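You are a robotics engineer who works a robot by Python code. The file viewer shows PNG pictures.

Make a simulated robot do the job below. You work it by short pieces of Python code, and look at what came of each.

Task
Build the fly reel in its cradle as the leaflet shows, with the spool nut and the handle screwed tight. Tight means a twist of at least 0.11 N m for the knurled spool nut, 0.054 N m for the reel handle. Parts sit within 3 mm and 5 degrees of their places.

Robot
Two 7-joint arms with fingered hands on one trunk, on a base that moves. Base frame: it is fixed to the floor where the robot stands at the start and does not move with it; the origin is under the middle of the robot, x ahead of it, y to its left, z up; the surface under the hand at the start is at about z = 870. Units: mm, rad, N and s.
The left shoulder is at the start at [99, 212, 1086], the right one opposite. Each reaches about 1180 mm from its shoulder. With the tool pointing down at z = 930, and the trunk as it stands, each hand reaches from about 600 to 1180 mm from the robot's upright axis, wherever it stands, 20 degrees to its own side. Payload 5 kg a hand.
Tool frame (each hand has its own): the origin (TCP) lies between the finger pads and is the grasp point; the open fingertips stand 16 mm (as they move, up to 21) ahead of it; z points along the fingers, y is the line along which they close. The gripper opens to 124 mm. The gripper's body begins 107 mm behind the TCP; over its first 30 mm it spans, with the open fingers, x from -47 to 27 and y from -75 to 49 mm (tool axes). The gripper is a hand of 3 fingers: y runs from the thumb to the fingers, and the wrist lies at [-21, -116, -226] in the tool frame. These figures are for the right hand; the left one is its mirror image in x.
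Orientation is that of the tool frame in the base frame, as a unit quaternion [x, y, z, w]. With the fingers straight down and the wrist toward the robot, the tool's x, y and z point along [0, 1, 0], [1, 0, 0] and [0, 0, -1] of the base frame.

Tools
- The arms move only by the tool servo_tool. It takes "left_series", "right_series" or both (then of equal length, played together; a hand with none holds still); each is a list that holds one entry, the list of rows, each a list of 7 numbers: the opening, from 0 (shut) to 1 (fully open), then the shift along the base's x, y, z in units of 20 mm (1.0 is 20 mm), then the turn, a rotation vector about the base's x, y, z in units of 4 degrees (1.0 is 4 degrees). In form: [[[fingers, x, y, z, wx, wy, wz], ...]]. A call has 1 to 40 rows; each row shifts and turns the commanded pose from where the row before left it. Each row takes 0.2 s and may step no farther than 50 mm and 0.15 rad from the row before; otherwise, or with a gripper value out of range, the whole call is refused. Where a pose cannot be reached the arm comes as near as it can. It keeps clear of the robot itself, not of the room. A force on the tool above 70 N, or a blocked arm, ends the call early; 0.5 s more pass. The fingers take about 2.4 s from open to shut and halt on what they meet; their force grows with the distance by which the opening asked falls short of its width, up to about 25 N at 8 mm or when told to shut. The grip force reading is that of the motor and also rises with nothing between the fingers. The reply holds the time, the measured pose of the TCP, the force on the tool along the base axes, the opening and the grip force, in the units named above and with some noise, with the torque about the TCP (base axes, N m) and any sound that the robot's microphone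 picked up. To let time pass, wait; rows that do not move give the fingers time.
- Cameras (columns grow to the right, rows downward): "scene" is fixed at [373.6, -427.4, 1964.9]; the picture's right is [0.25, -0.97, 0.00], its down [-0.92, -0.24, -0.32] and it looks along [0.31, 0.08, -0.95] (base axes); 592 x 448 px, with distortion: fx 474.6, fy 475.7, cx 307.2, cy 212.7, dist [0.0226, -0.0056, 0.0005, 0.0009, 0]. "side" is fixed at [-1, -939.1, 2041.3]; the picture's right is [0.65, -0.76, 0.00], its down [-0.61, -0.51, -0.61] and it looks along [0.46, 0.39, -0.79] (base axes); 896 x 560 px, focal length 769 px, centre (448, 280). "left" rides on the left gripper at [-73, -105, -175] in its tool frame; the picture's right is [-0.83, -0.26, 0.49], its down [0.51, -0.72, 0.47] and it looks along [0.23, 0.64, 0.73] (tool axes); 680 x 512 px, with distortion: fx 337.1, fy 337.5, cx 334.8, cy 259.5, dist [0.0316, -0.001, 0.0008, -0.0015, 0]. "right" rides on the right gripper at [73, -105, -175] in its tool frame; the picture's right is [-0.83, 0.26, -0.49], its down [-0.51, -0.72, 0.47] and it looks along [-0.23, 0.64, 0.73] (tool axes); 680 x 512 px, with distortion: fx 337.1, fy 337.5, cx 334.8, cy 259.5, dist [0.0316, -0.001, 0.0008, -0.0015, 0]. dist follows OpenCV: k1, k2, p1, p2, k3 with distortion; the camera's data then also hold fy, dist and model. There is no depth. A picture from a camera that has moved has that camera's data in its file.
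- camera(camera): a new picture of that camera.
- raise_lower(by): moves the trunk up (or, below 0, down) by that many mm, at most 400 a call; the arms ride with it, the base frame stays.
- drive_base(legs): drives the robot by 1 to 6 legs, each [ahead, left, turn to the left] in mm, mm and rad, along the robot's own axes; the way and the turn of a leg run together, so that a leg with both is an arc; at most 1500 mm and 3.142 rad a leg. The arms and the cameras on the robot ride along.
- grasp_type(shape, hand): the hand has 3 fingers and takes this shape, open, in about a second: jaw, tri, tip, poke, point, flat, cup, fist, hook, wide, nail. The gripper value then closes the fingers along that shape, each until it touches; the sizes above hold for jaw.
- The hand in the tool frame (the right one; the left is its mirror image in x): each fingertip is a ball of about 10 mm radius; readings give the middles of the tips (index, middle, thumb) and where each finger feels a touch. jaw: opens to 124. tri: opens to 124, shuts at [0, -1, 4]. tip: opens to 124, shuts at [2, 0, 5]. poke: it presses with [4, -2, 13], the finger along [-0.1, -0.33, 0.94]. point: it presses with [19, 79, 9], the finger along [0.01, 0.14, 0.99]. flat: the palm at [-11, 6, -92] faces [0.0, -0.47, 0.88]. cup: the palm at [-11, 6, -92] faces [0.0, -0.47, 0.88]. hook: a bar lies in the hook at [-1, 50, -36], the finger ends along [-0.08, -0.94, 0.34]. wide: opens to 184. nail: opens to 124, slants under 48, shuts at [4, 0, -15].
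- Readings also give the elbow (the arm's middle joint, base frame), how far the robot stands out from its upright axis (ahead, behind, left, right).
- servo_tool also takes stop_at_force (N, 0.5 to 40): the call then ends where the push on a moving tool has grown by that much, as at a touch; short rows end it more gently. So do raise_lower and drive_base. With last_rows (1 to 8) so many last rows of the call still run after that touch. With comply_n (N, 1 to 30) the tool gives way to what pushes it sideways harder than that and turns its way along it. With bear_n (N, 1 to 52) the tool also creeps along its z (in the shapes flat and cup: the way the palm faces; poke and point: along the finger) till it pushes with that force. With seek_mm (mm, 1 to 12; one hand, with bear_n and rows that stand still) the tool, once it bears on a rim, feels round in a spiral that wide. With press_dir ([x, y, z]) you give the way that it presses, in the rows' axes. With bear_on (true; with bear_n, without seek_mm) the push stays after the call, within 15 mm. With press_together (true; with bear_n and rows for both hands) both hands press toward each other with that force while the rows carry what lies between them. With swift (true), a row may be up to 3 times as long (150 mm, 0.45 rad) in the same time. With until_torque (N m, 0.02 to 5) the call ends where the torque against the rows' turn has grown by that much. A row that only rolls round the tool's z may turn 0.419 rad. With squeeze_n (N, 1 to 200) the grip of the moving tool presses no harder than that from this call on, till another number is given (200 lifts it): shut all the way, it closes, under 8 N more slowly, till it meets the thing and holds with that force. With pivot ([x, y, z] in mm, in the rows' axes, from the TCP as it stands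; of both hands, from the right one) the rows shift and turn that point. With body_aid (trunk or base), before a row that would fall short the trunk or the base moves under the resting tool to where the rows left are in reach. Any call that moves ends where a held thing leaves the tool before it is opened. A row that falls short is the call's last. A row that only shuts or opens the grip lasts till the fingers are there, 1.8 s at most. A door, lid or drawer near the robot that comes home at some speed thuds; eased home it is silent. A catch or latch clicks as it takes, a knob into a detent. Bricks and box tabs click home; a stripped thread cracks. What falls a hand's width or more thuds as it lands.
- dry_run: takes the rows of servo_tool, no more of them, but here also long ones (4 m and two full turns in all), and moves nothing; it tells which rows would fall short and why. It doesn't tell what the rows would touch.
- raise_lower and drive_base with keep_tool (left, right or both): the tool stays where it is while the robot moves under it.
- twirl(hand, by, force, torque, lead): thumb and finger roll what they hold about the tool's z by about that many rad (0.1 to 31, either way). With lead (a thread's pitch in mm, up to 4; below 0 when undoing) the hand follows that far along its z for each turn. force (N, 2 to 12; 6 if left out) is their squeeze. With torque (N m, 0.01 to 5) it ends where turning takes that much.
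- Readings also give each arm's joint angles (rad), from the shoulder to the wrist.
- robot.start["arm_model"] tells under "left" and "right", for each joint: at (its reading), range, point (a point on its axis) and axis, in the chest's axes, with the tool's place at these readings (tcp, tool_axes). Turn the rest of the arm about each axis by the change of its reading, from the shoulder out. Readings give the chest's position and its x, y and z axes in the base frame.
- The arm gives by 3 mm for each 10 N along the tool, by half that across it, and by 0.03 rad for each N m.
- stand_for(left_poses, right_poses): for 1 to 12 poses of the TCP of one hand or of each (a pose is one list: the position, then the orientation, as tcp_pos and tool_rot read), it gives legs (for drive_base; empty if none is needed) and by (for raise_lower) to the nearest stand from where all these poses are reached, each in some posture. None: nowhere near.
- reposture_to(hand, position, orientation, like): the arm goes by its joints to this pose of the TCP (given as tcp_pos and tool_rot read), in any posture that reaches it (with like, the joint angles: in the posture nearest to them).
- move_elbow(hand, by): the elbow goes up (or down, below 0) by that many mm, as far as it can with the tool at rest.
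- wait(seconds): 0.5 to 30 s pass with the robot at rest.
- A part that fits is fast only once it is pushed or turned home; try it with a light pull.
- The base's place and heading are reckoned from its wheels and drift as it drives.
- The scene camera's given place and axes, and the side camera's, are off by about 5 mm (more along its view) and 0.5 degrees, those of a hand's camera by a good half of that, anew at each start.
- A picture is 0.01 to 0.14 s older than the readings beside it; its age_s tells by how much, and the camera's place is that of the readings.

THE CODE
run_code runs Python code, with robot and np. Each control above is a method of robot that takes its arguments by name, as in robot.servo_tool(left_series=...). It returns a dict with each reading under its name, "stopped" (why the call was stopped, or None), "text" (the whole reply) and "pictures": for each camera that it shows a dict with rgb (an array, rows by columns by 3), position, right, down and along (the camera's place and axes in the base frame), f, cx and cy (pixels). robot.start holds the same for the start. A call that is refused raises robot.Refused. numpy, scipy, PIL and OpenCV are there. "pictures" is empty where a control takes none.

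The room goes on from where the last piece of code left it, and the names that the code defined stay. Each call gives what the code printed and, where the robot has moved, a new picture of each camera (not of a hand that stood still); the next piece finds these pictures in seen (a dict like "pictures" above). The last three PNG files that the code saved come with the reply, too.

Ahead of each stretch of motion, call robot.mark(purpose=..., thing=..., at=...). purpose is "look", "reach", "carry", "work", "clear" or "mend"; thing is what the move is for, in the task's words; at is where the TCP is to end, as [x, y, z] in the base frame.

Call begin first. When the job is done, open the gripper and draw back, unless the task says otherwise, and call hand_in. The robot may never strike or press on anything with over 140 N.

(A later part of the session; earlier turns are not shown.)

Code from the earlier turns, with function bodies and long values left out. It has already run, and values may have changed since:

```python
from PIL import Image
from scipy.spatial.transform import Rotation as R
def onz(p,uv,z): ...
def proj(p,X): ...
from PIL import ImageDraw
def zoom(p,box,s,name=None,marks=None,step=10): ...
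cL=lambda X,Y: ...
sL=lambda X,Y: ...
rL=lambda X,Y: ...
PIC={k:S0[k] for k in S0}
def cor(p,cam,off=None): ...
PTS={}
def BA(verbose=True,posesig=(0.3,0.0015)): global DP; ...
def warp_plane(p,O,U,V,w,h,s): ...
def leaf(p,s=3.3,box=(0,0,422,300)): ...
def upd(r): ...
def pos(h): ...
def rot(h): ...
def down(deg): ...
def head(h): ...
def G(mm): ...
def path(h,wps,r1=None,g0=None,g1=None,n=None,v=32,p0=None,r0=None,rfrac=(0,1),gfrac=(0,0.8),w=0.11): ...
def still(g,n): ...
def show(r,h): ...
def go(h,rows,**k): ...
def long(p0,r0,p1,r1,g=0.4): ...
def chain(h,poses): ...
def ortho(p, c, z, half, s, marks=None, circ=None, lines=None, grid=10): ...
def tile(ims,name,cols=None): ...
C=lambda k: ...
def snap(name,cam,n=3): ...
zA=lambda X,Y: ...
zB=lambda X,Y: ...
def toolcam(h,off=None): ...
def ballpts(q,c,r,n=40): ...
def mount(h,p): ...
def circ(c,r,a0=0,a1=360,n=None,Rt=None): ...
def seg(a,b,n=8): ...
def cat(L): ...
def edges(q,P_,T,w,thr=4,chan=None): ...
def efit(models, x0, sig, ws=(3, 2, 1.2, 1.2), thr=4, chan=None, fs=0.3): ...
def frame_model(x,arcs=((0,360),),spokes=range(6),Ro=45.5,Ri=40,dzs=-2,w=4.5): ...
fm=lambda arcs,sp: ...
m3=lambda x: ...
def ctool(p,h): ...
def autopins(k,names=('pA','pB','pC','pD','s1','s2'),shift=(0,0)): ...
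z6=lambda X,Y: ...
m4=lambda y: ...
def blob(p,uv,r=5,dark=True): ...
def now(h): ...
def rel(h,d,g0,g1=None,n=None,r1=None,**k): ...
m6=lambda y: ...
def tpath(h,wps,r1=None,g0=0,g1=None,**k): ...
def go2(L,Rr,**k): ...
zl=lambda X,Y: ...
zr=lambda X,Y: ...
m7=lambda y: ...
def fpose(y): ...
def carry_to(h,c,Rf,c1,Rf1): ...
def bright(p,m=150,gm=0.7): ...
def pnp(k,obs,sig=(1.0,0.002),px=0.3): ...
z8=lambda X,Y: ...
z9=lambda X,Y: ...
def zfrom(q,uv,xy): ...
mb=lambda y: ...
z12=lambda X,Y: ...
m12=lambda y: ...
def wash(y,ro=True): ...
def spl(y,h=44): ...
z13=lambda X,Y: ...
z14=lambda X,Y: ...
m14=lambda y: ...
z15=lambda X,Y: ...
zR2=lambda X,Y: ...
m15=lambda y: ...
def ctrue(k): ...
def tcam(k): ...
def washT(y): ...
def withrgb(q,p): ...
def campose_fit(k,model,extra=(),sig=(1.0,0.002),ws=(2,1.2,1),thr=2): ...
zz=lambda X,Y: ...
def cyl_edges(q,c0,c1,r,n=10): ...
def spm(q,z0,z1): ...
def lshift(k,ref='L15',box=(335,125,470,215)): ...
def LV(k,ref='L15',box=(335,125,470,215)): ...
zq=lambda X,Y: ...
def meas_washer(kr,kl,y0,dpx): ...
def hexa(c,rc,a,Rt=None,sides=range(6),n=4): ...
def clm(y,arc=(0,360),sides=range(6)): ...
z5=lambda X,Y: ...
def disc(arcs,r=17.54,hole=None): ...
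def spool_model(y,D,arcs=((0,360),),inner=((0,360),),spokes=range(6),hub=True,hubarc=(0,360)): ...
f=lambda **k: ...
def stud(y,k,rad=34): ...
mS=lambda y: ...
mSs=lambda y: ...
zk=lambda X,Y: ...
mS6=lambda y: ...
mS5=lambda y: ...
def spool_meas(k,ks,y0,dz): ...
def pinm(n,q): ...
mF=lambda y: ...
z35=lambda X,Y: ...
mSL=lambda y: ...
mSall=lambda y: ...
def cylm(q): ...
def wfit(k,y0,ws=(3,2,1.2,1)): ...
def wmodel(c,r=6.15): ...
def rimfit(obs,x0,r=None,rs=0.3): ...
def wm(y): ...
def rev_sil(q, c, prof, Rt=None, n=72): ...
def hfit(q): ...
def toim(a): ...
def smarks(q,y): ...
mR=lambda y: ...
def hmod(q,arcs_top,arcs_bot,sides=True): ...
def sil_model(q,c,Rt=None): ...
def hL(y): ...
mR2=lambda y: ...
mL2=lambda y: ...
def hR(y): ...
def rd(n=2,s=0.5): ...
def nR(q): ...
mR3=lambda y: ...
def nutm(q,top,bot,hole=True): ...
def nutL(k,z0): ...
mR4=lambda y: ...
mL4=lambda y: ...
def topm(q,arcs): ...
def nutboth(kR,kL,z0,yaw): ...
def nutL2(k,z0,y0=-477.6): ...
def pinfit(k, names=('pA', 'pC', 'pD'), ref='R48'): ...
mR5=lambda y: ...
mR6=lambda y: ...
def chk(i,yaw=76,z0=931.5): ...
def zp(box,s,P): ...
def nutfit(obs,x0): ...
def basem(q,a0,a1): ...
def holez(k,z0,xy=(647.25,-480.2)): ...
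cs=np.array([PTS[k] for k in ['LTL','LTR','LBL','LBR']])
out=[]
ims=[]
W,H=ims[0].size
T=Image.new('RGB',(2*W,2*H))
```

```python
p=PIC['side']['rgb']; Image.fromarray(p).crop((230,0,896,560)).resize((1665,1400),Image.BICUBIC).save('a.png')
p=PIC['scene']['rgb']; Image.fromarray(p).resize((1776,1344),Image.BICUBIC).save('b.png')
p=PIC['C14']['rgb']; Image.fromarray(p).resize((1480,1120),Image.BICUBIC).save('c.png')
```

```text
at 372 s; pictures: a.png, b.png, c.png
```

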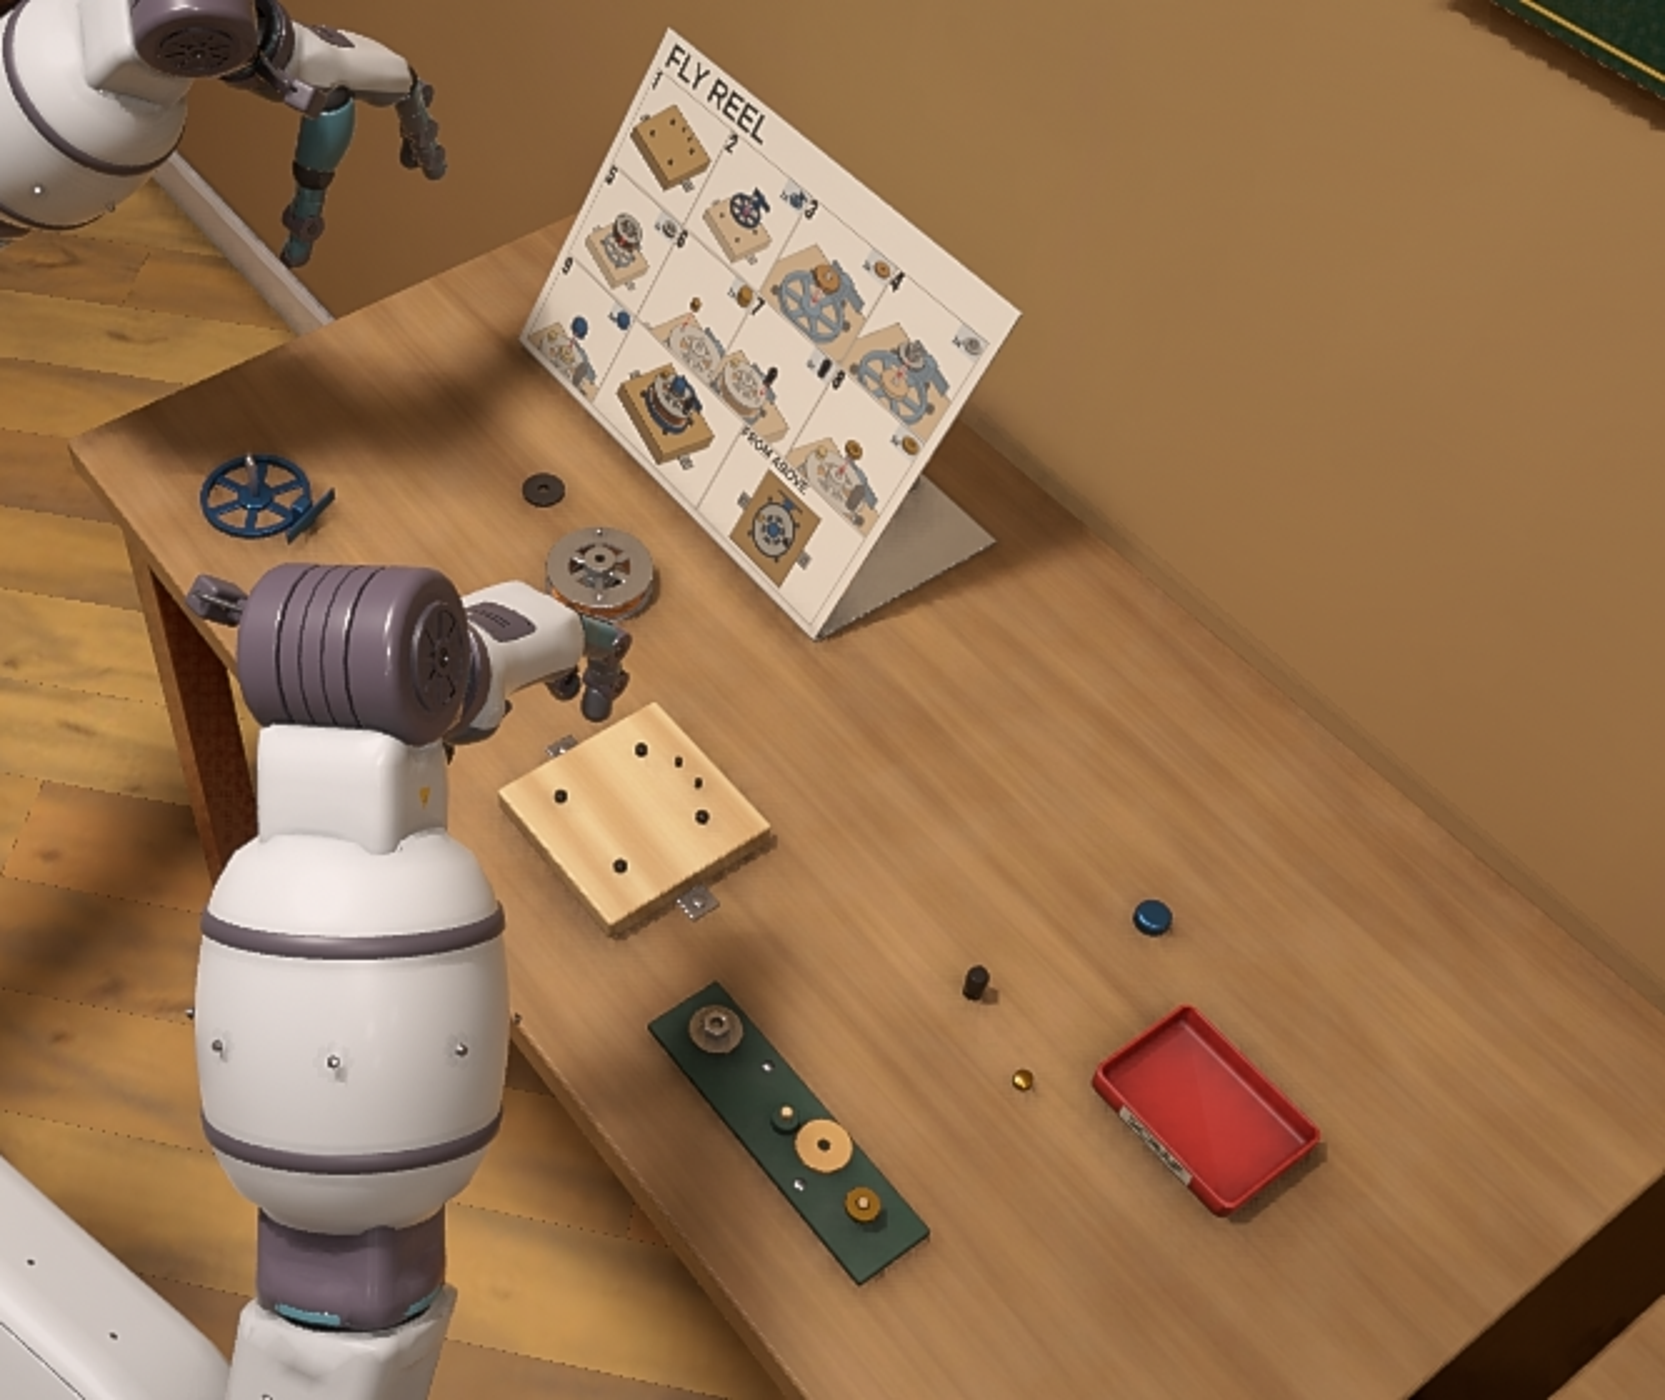

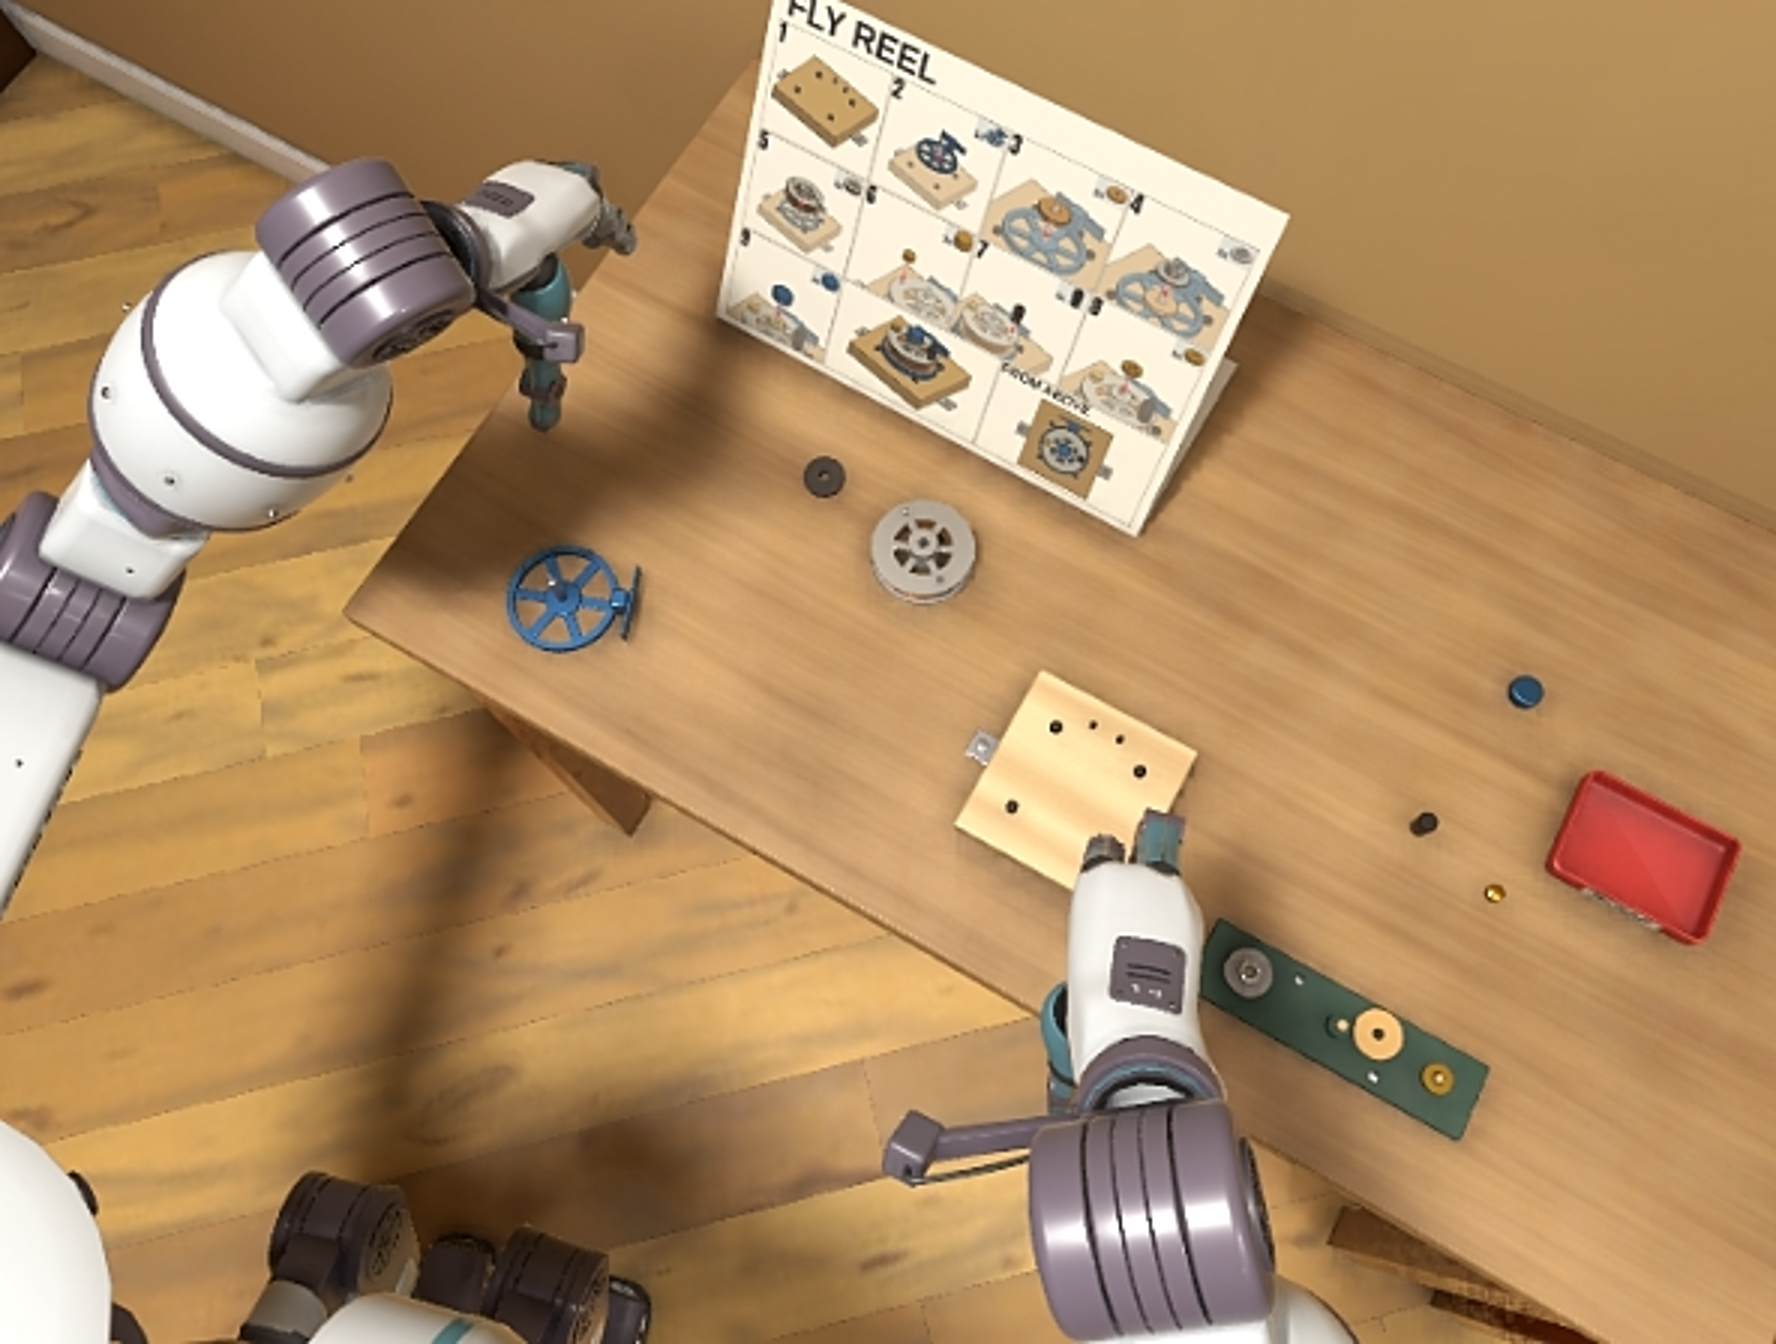

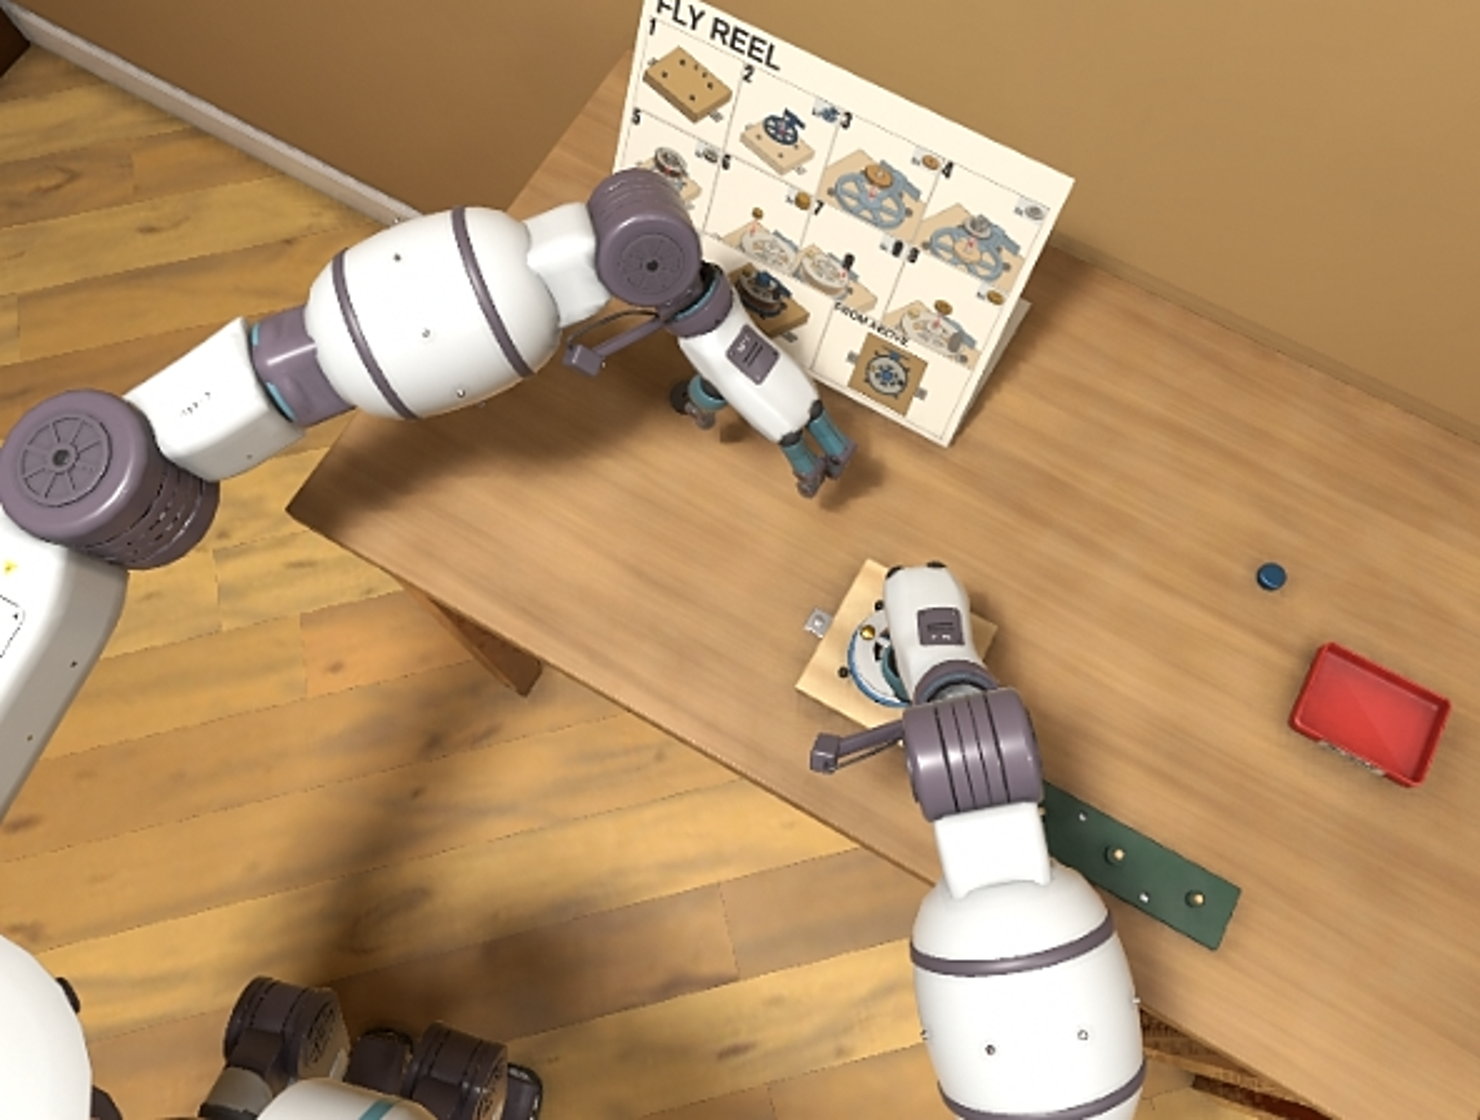

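```python
q=C('R65')
for n in ['pC','pD','tabL','tabR','cFL','cBL']: print(n,proj(q,PTS[n]))
im=zoom(bright(q,230,0.85),(140,240,380,490),5,'a.png',marks=[proj(q,PTS[n]) for n in ['pC','pD','tabL','tabR','cFL','cBL']]+[proj(q,[647.2,-479.5,945])])
```

```text
pC [[229.69 346.05]]
pD [[297.69 439.03]]
tabL [[223.73 282.41]]
tabR [[357.1  457.89]]
cFL [[150.51 336.66]]
cBL [[305.57 250.46]]
at 372 s; pictures: a.png
```

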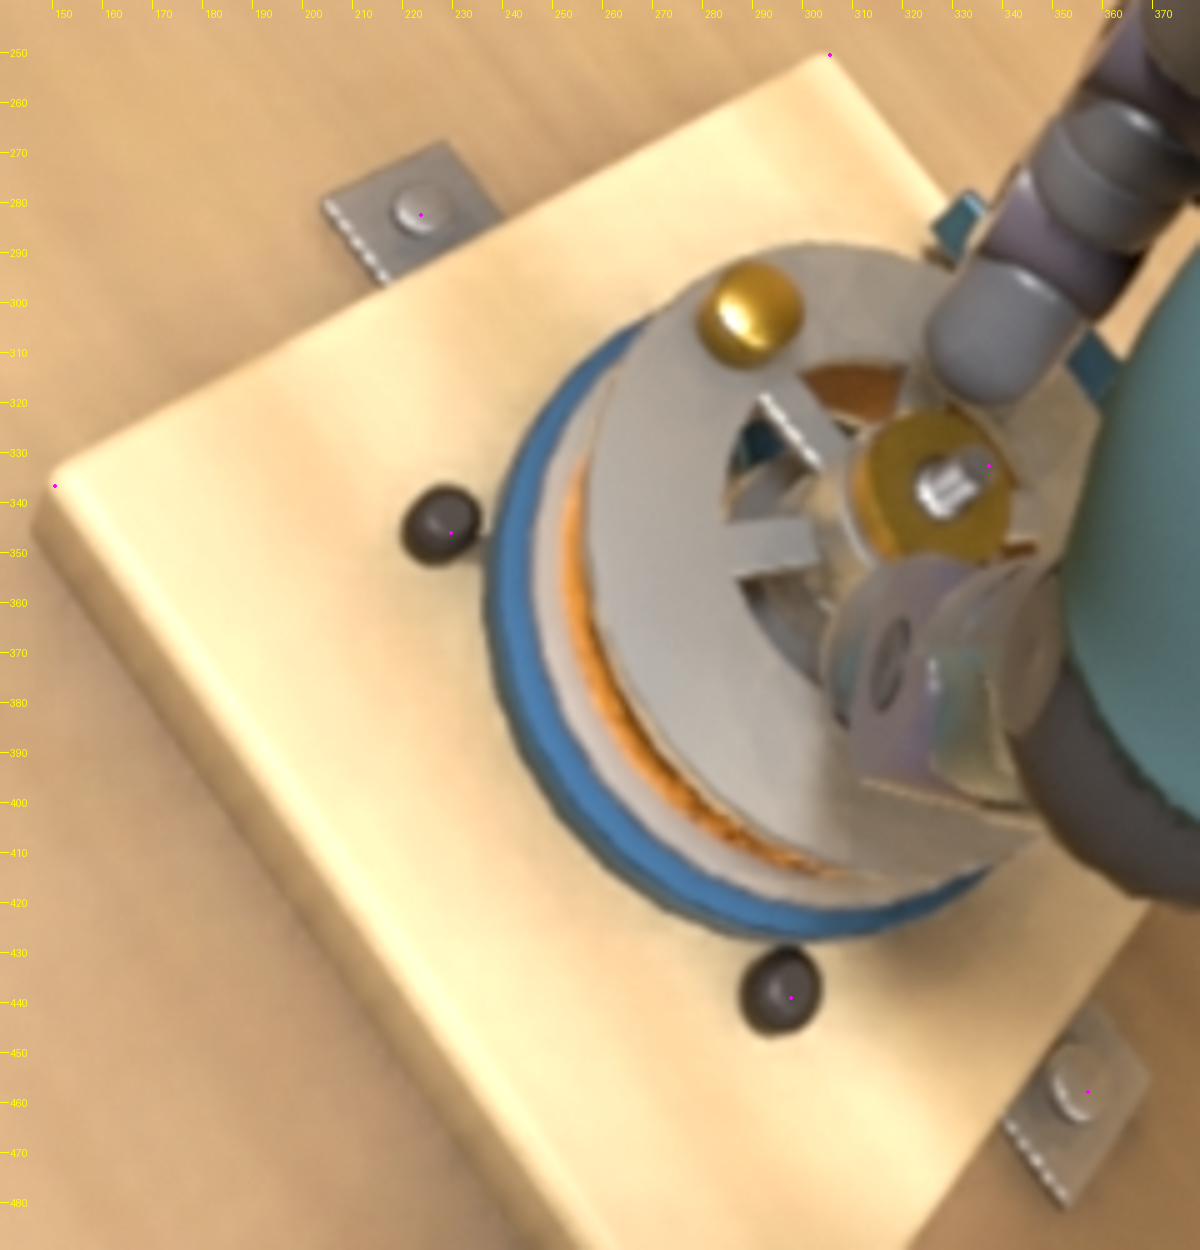

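```python
pnp('R65',[('pC',(227.9,344.4)),('pD',(295.9,437.6)),('tabL',(223.6,281.2)),('tabR',(355.6,456.2))],sig=(1.5,0.003))
t,Q=ctrue('R65'); print(t,np.degrees(Q.apply([0,0,1])[:2]),np.degrees(np.arctan2(*Q.apply([0,1,0])[[1,0]])))
q=C('R65')
print('tip',onz(q,(335.0,332.6),945))
y=efit([nutm(q,[(-20,20),(60,250)],[(-60,10)],hole=False)],[647.2,-479.5,930.7,0,0,4.3],[1,1,0.3,1,1,0.1],ws=(2,1.2,1.2))
c=np.array(y[:3])+[0,0,5]
print('nut top in tool',Q.inv().apply(c-t))
zoom(bright(q,200,0.85),(295,305,360,365),16,'a.png',marks=list(proj(q,nutm(q,[(0,360)],[(-90,90)],hole=True)[1](y)[0])))
q2,y2,P=nutL2('L75',930.7,-479.5)
zoom(bright(q2,200,0.75),(330,90,410,165),12,'b.png',marks=list(P))
```

```text
R65 dp [ 1.35  0.53 -0.31] [-0.06 -0.11 -0.1 ] res [ 0.5  0.1  0.1 -0.3 -0.8 -0.1 -0.1  0.3]
[ 646.32 -480.34  943.84] [3.09 0.78] 12.737805128075118
tip [ 646.19 -479.54  945.  ]
fit [ 646.55 -479.44  930.76    3.67    0.25    4.3 ] +- [0.29 0.19 0.32 1.97 0.89 0.1 ] n 27 med|r| 0.54
nut top in tool [ 0.81 -0.02  8.09]
fit [ 647.45 -479.5   930.93] +- [0.21 0.05 0.21] n 16 med|r| 0.30
at 372 s; pictures: a.png, b.png
```

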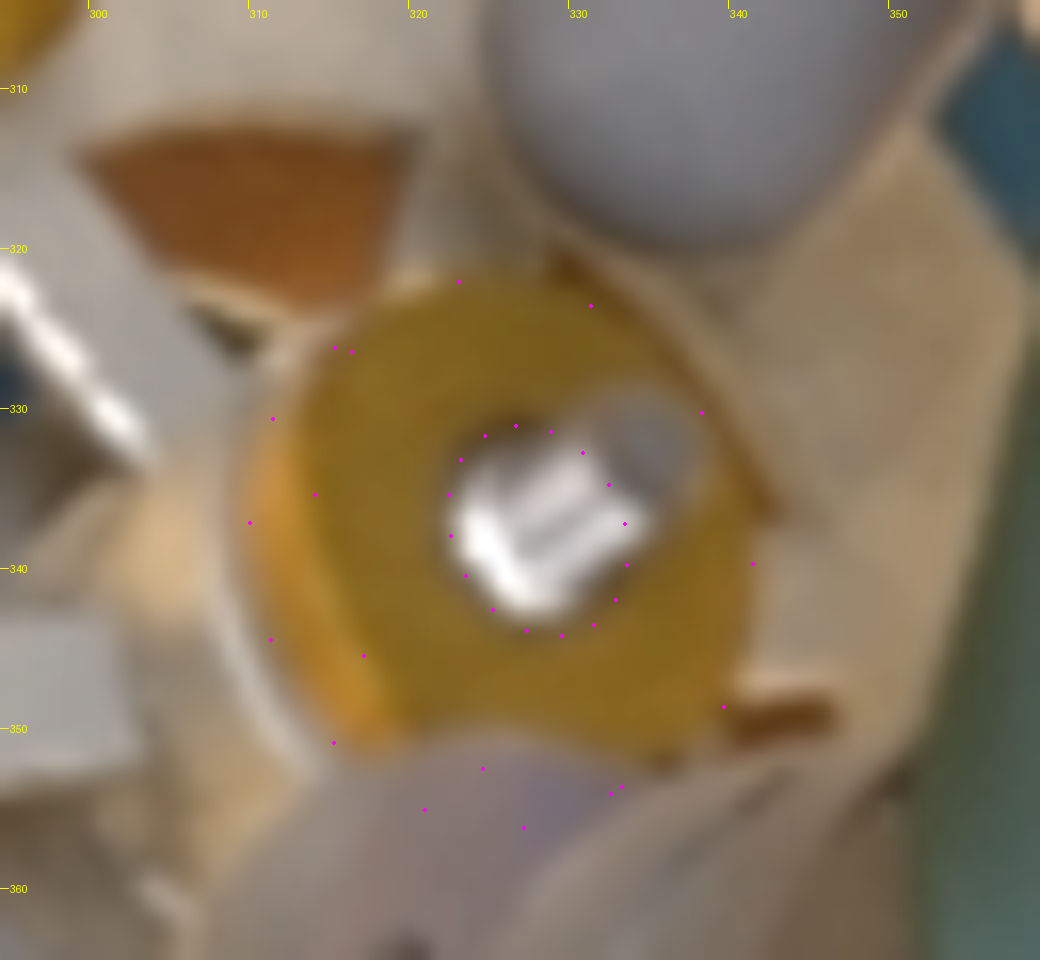

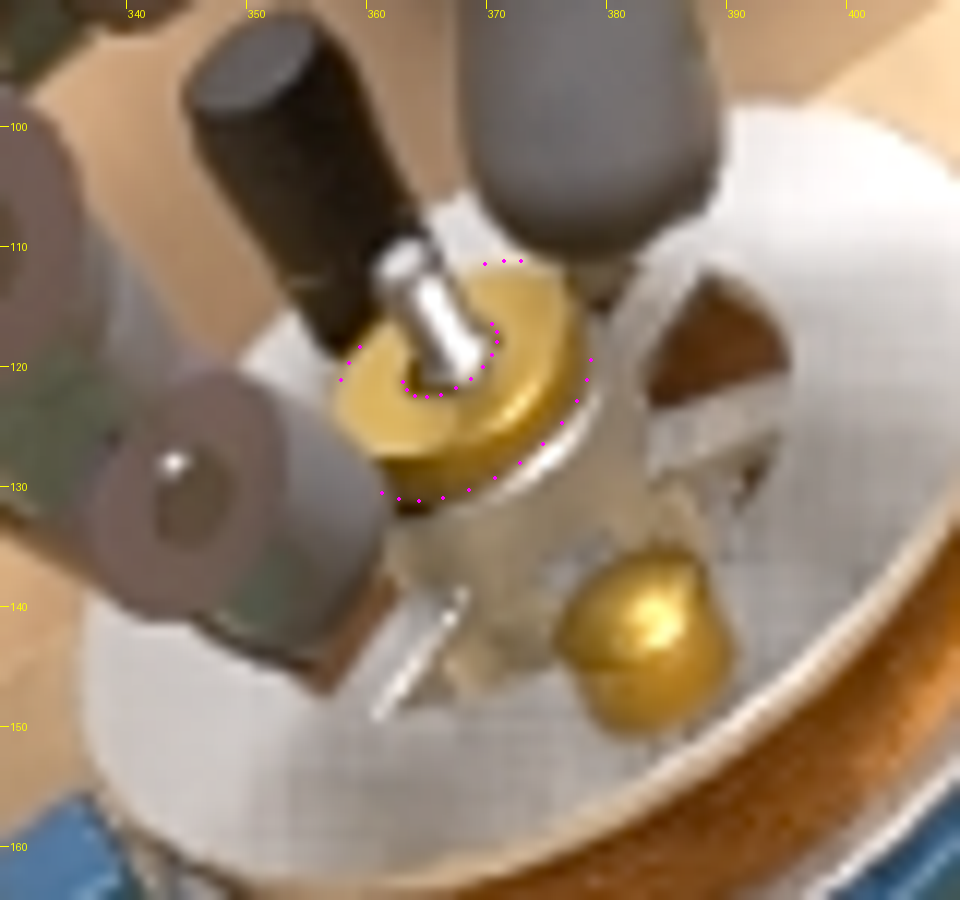

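```python
out=[]
for k in PIC:
    q=C(k); H,W=q['rgb'].shape[:2]
    d=(PTS['cap']-q['position'])@np.array(q['along'])
    if d<=0: continue
    uv=proj(q,PTS['cap'])[0]
    if 10<uv[0]<W-10 and 10<uv[1]<H-10:
        px=q['rgb'][int(uv[1])-1:int(uv[1])+2,int(uv[0])-1:int(uv[0])+2].reshape(-1,3).mean(0)
        out.append((round(float(np.linalg.norm(PTS['cap']-q['position']))),k,uv.round(),px.round()))
out.sort(key=lambda x:x[0])
for o in out[:25]: print(o)
ims=[]
for d,k,uv,px in out[:12]:
    im=zoom(bright(C(k),220,0.8),(uv[0]-25,uv[1]-25,uv[0]+25,uv[1]+25),8); ImageDraw.Draw(im).text((180,380),k,fill=(255,255,255)); ims.append(im)
T=Image.new('RGB',(1600,1200))
for i,im in enumerate(ims): T.paste(im,((i%4)*400,(i//4)*400))
T.save('a.png')
for k in ['R%d'%i for i in range(22,42)]:
    t,Q=ctrue(k); print(k,t.round(1),np.degrees(Q.apply([0,0,1])[:2]).round(1),round(np.degrees(np.arctan2(*Q.apply([0,1,0])[[1,0]]))))
```

```text
(299, 'R18', array([221., 153.]), array([35., 60., 75.]))
(314, 'R20', array([355., 157.]), array([ 86., 138., 186.]))
(319, 'R19', array([350., 163.]), array([ 70., 116., 155.]))
(329, 'R25', array([388., 227.]), array([65., 53., 42.]))
(329, 'R26', array([387., 228.]), array([65., 53., 43.]))
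(353, 'R24', array([365., 248.]), array([66., 52., 38.]))
(418, 'R3', array([301.,  52.]), array([ 97., 152., 199.]))
(423, 'R4', array([297.,  55.]), array([114., 174., 220.]))
(429, 'R2', array([291.,  71.]), array([ 93., 145., 191.]))
(437, 'R5', array([285.,  83.]), array([ 93., 144., 191.]))
(460, 'R13', array([336.,  76.]), array([ 93., 145., 185.]))
(460, 'R36', array([359., 103.]), array([ 76., 124., 166.]))
(461, 'R37', array([360., 102.]), array([ 50.,  87., 119.]))
(467, 'R12', array([328.,  87.]), array([ 90., 140., 180.]))
(467, 'R35', array([354., 110.]), array([ 83., 129., 172.]))
(469, 'R38', array([351., 114.]), array([ 93., 142., 184.]))
(470, 'R1', array([286., 126.]), array([ 61.,  98., 128.]))
(474, 'L9', array([514.,  35.]), array([ 72., 114., 148.]))
(475, 'L11', array([515.,  34.]), array([ 96., 145., 189.]))
(476, 'L10', array([514.,  33.]), array([ 66., 105., 138.]))
(479, 'L7', array([520.,  35.]), array([39., 68., 91.]))
(479, 'L8', array([515.,  45.]), array([ 92., 140., 183.]))
(507, 'L12', array([485.,  61.]), array([42., 71., 91.]))
(532, 'L14', array([259., 123.]), array([ 98., 140., 174.]))
(533, 'R10', array([434., 151.]), array([ 73., 113., 144.]))
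R22 [ 656.4 -450.4  920.9] [-0.4  0.2] -15
R23 [ 656.6 -450.5  919. ] [0.2 0.4] -15
R24 [ 690.2 -747.4  934.5] [-0.1 -0. ] -15
R25 [ 689.5 -746.8  895.5] [-0.   0.1] -15
R26 [ 690.2 -746.7  896.2] [-0.1 -0.1] -15
R27 [ 636.8 -513.1  959.3] [-0.   0.1] -15
R28 [ 638.5 -512.4  950.4] [0.1 0. ] -15
R29 [ 638.3 -511.9  947.3] [0.  0.1] -15
R30 [ 639.  -513.7  947.3] [-0.1 -0. ] -15
R31 [ 613.9 -489.8  947.8] [-0.3 -0. ] -70
R32 [ 637.7 -511.3  947.1] [-0.2 -0.2] -16
R33 [ 637.5 -511.9  948.5] [-0.1  0. ] -32
R34 [ 638.8 -513.   947.5] [-0.2  0. ] -32
R35 [ 503.  -776.6  910.2] [-0.1  0.1] -15
R36 [ 504.7 -777.6  897.1] [0.1 0.1] -15
R37 [ 504.  -777.2  896.9] [0.  0.1] -15
R38 [ 503.8 -777.8  916.4] [-0.1  0.2] -15
R39 [ 646.7 -480.2  955.8] [-0.   0.1] -15
R40 [ 646.8 -479.8  941.4] [0.  0.2] -15
R41 [ 646.8 -479.8  940.9] [-0.1  0.2] -15
at 372 s; pictures: a.png
```

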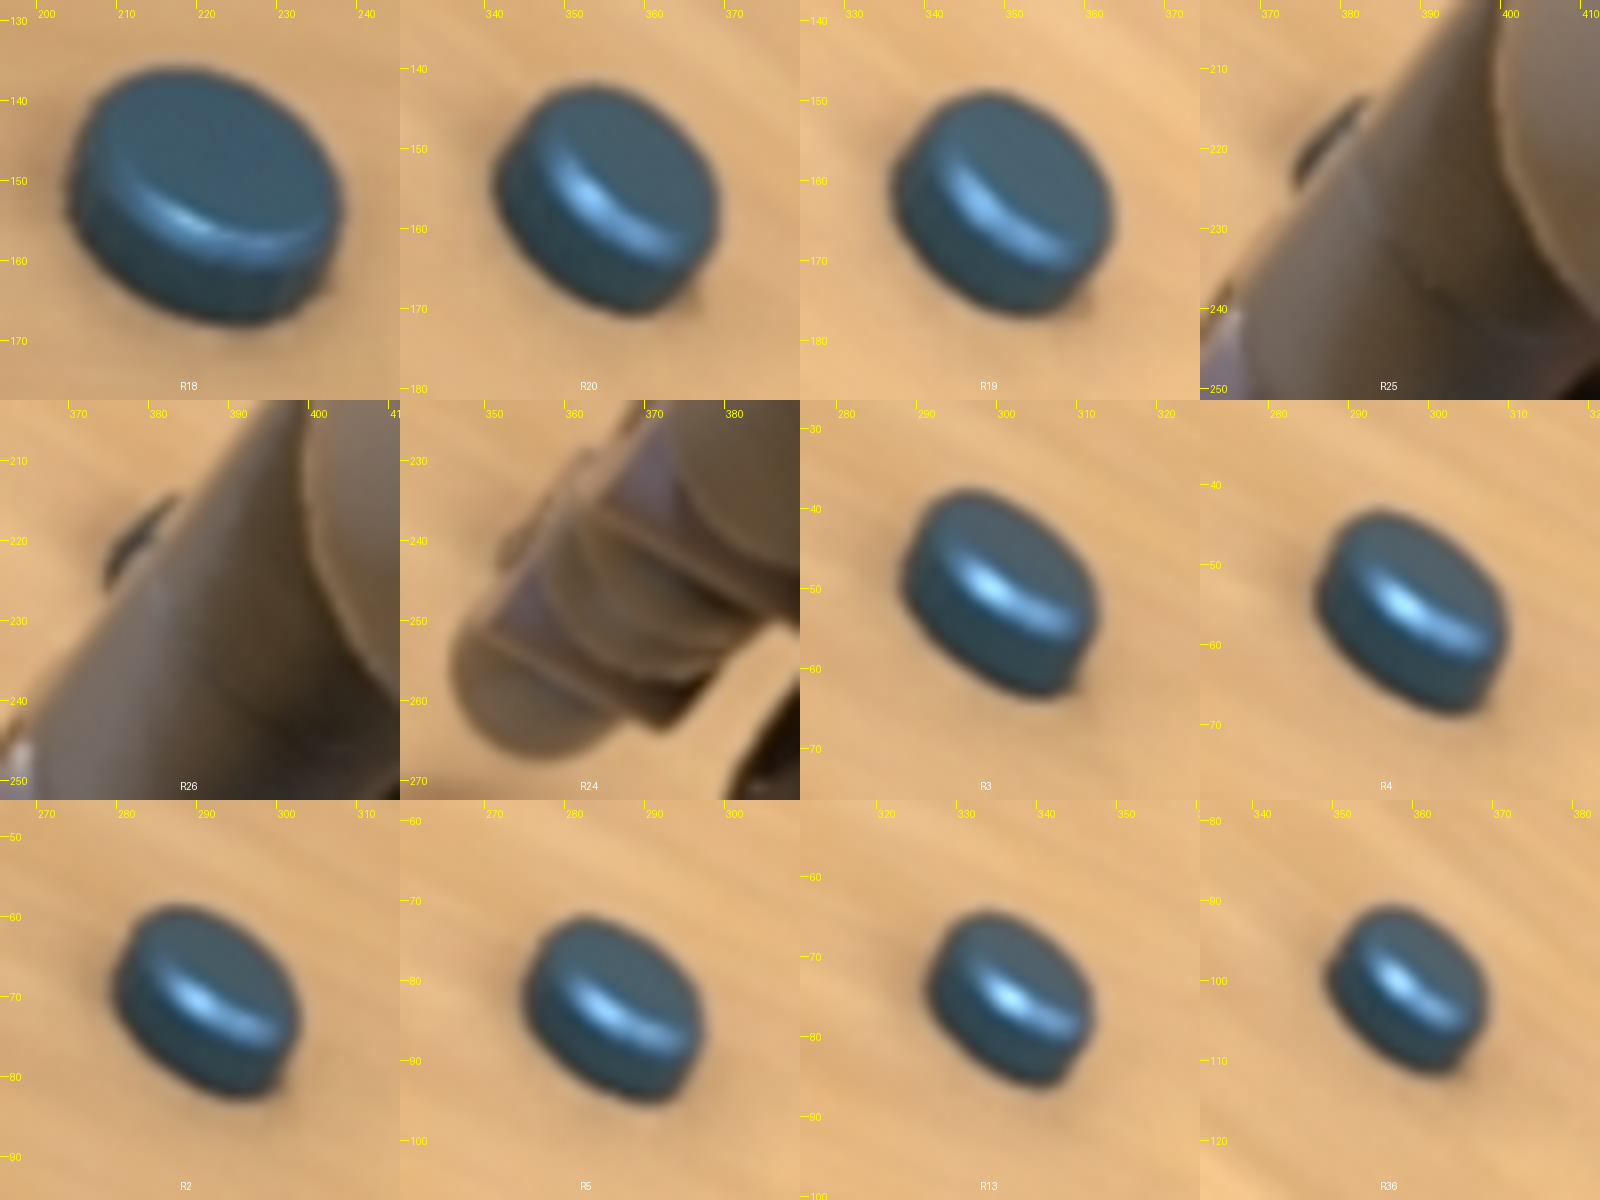

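```python
def capm(q,off=(0,0,0),top=(100,260),bot=(-80,80),sides=True):
    # y: x,y,z0,R,H,rtop,(rx,ry)
    def fn(y):
        Rt=R.from_euler('xy',y[6:8],degrees=True) if len(y)>7 else R.identity()
        c=np.array(y[:3])+off; a=sil_model(q,c); up=Rt.apply([0,0,1])
        L=[circ(c,y[3],a+bot[0],a+bot[1],Rt=Rt,n=14),circ(c+up*y[4],y[5],a+top[0]+25,a+top[1]-25,Rt=Rt,n=10)]
        if sides:
            for s in(-1,1):
                d=Rt.apply([np.cos(np.radians(a+s*88)),np.sin(np.radians(a+s*88)),0])*y[3]
                L.append(seg(c+d+up*1.5,c+d+up*(y[4]-3.5),4))
        return cat(L)
    return (q,fn)
ims=[]
for k in ['R18','R19','R20','R3']:
    q=C(k); y=efit([capm(q)],[819,-811.2,870.8,12.5,11,11.5],[3,3,0.05,2,3,2],ws=(3,2,1.2,1.2))
    uv=proj(q,PTS['cap'])[0]
    ims.append(zoom(bright(q,220,0.8),(uv[0]-25,uv[1]-25,uv[0]+25,uv[1]+25),8,marks=list(proj(q,capm(q)[1](y)[0]))))
T=Image.new('RGB',(1600,400))
for i,im in enumerate(ims): T.paste(im,((i%4)*400,0))
T.save('a.png')
T=Image.new('RGB',(1800,1200))
for i,k in enumerate(['R18','R19','R20','R21','R22','R23']):
    t,Q=ctrue(k); print(k,t.round(1),np.degrees(Q.apply([0,0,1])[:2]).round(1),round(np.degrees(np.arctan2(*Q.apply([0,1,0])[[1,0]]))))
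    T.paste(zoom(bright(C(k),220,0.8),(260,260,410,410),4),((i%3)*600,(i//3)*600))
T.save('b.png')
```

```text
fit [ 819.36 -811.84  870.8    12.87   10.43   11.07] +- [0.16 0.13 0.05 0.1  0.59 0.55] n 32 med|r| 0.06
fit [ 819.24 -811.29  870.8    12.63   10.54   11.15] +- [0.21 0.11 0.05 0.1  0.59 0.77] n 32 med|r| 0.06
fit [ 820.58 -812.    870.8    12.69   10.95   10.71] +- [0.22 0.12 0.05 0.1  0.53 0.71] n 32 med|r| 0.04
fit [ 819.45 -810.78  870.8    12.62   10.72   11.  ] +- [0.25 0.18 0.05 0.11 0.49 0.89] n 32 med|r| 0.05
R18 [ 649.7 -809.9  901.2] [ 0.2 -0.1] -50
R19 [ 654.1 -811.3  875.5] [-0.2 -0.2] -12
R20 [ 654.6 -811.3  866.8] [-0.  -0.2] -12
R21 [ 654.9 -450.   927. ] [-0.3  0.2] -15
R22 [ 656.4 -450.4  920.9] [-0.4  0.2] -15
R23 [ 656.6 -450.5  919. ] [0.2 0.4] -15
at 372 s; pictures: a.png, b.png
```

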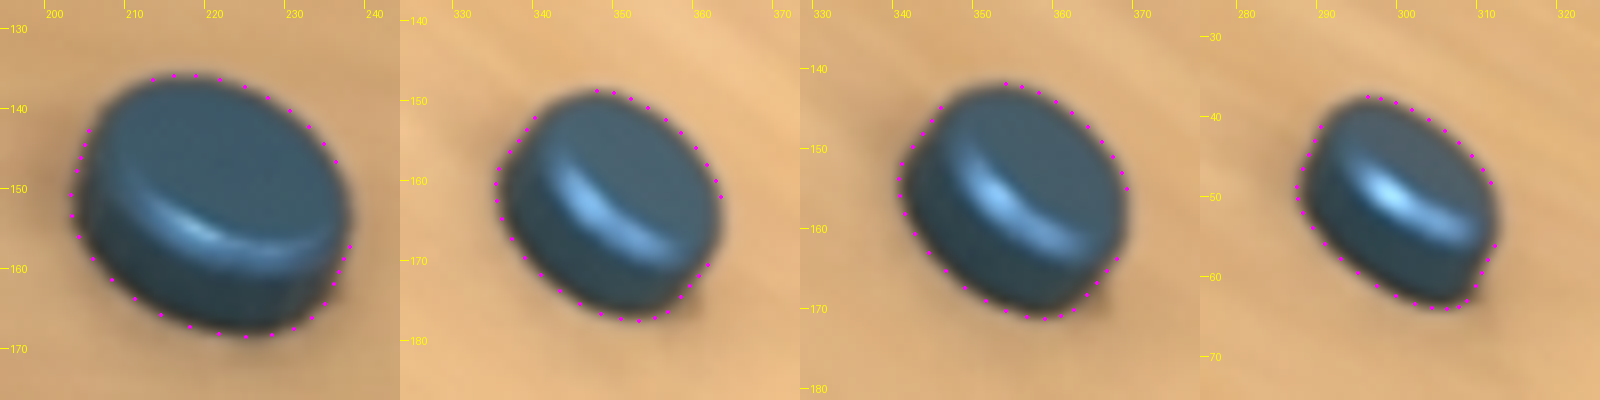

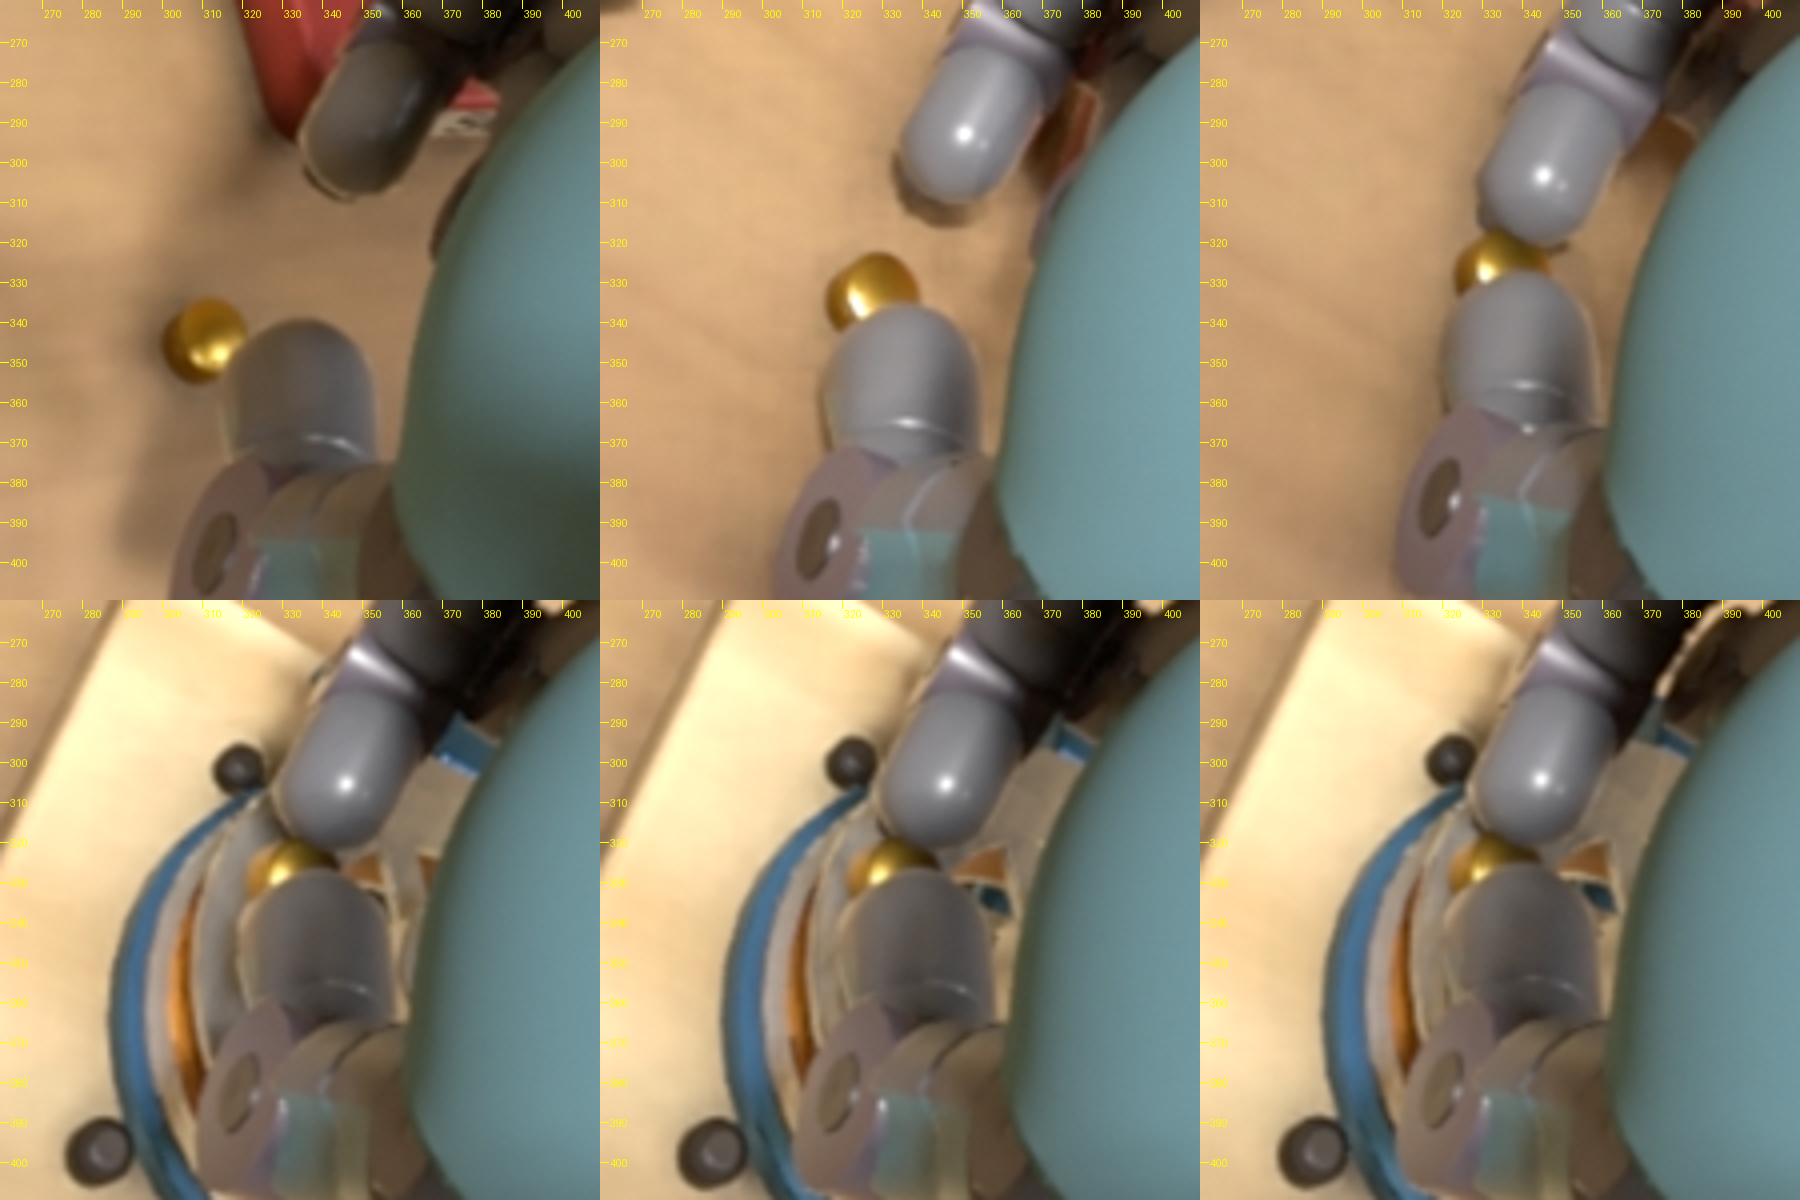

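```python
t0,Q0=ctrue('R65')
for hd in (-15,-30,-45):
    Q=down(hd); tgt=np.array([819.4,-811.4,0])-Q.apply([3.5,0,0]); tgt[2]=866
    rows=path('right',[[t0[0],t0[1],985],[740,-650,985],[tgt[0],tgt[1],915],tgt],Q,G(25),G(40),p0=t0,r0=Q0,rfrac=(0.12,0.8))
    r=robot.dry_run(right_series=[rows]); print(hd,len(rows),r['text'][:400])
```

```text
-15 20 every row is in reach
right fingertips at the last pose, as now bent (base frame): [[841.0, -820.0, 860.0], [810.0, -827.0, 922.0], [797.0, -810.0, 862.0]]
-30 20 every row is in reach
right fingertips at the last pose, as now bent (base frame): [[838.0, -825.0, 860.0], [807.0, -824.0, 922.0], [798.0, -804.0, 862.0]]
-45 20 every row is in reach
right fingertips at the last pose, as now bent (base frame): [[834.0, -829.0, 860.0], [805.0, -820.0, 922.0], [801.0, -798.0, 862.0]]
at 372 s; pictures: scene, side
```

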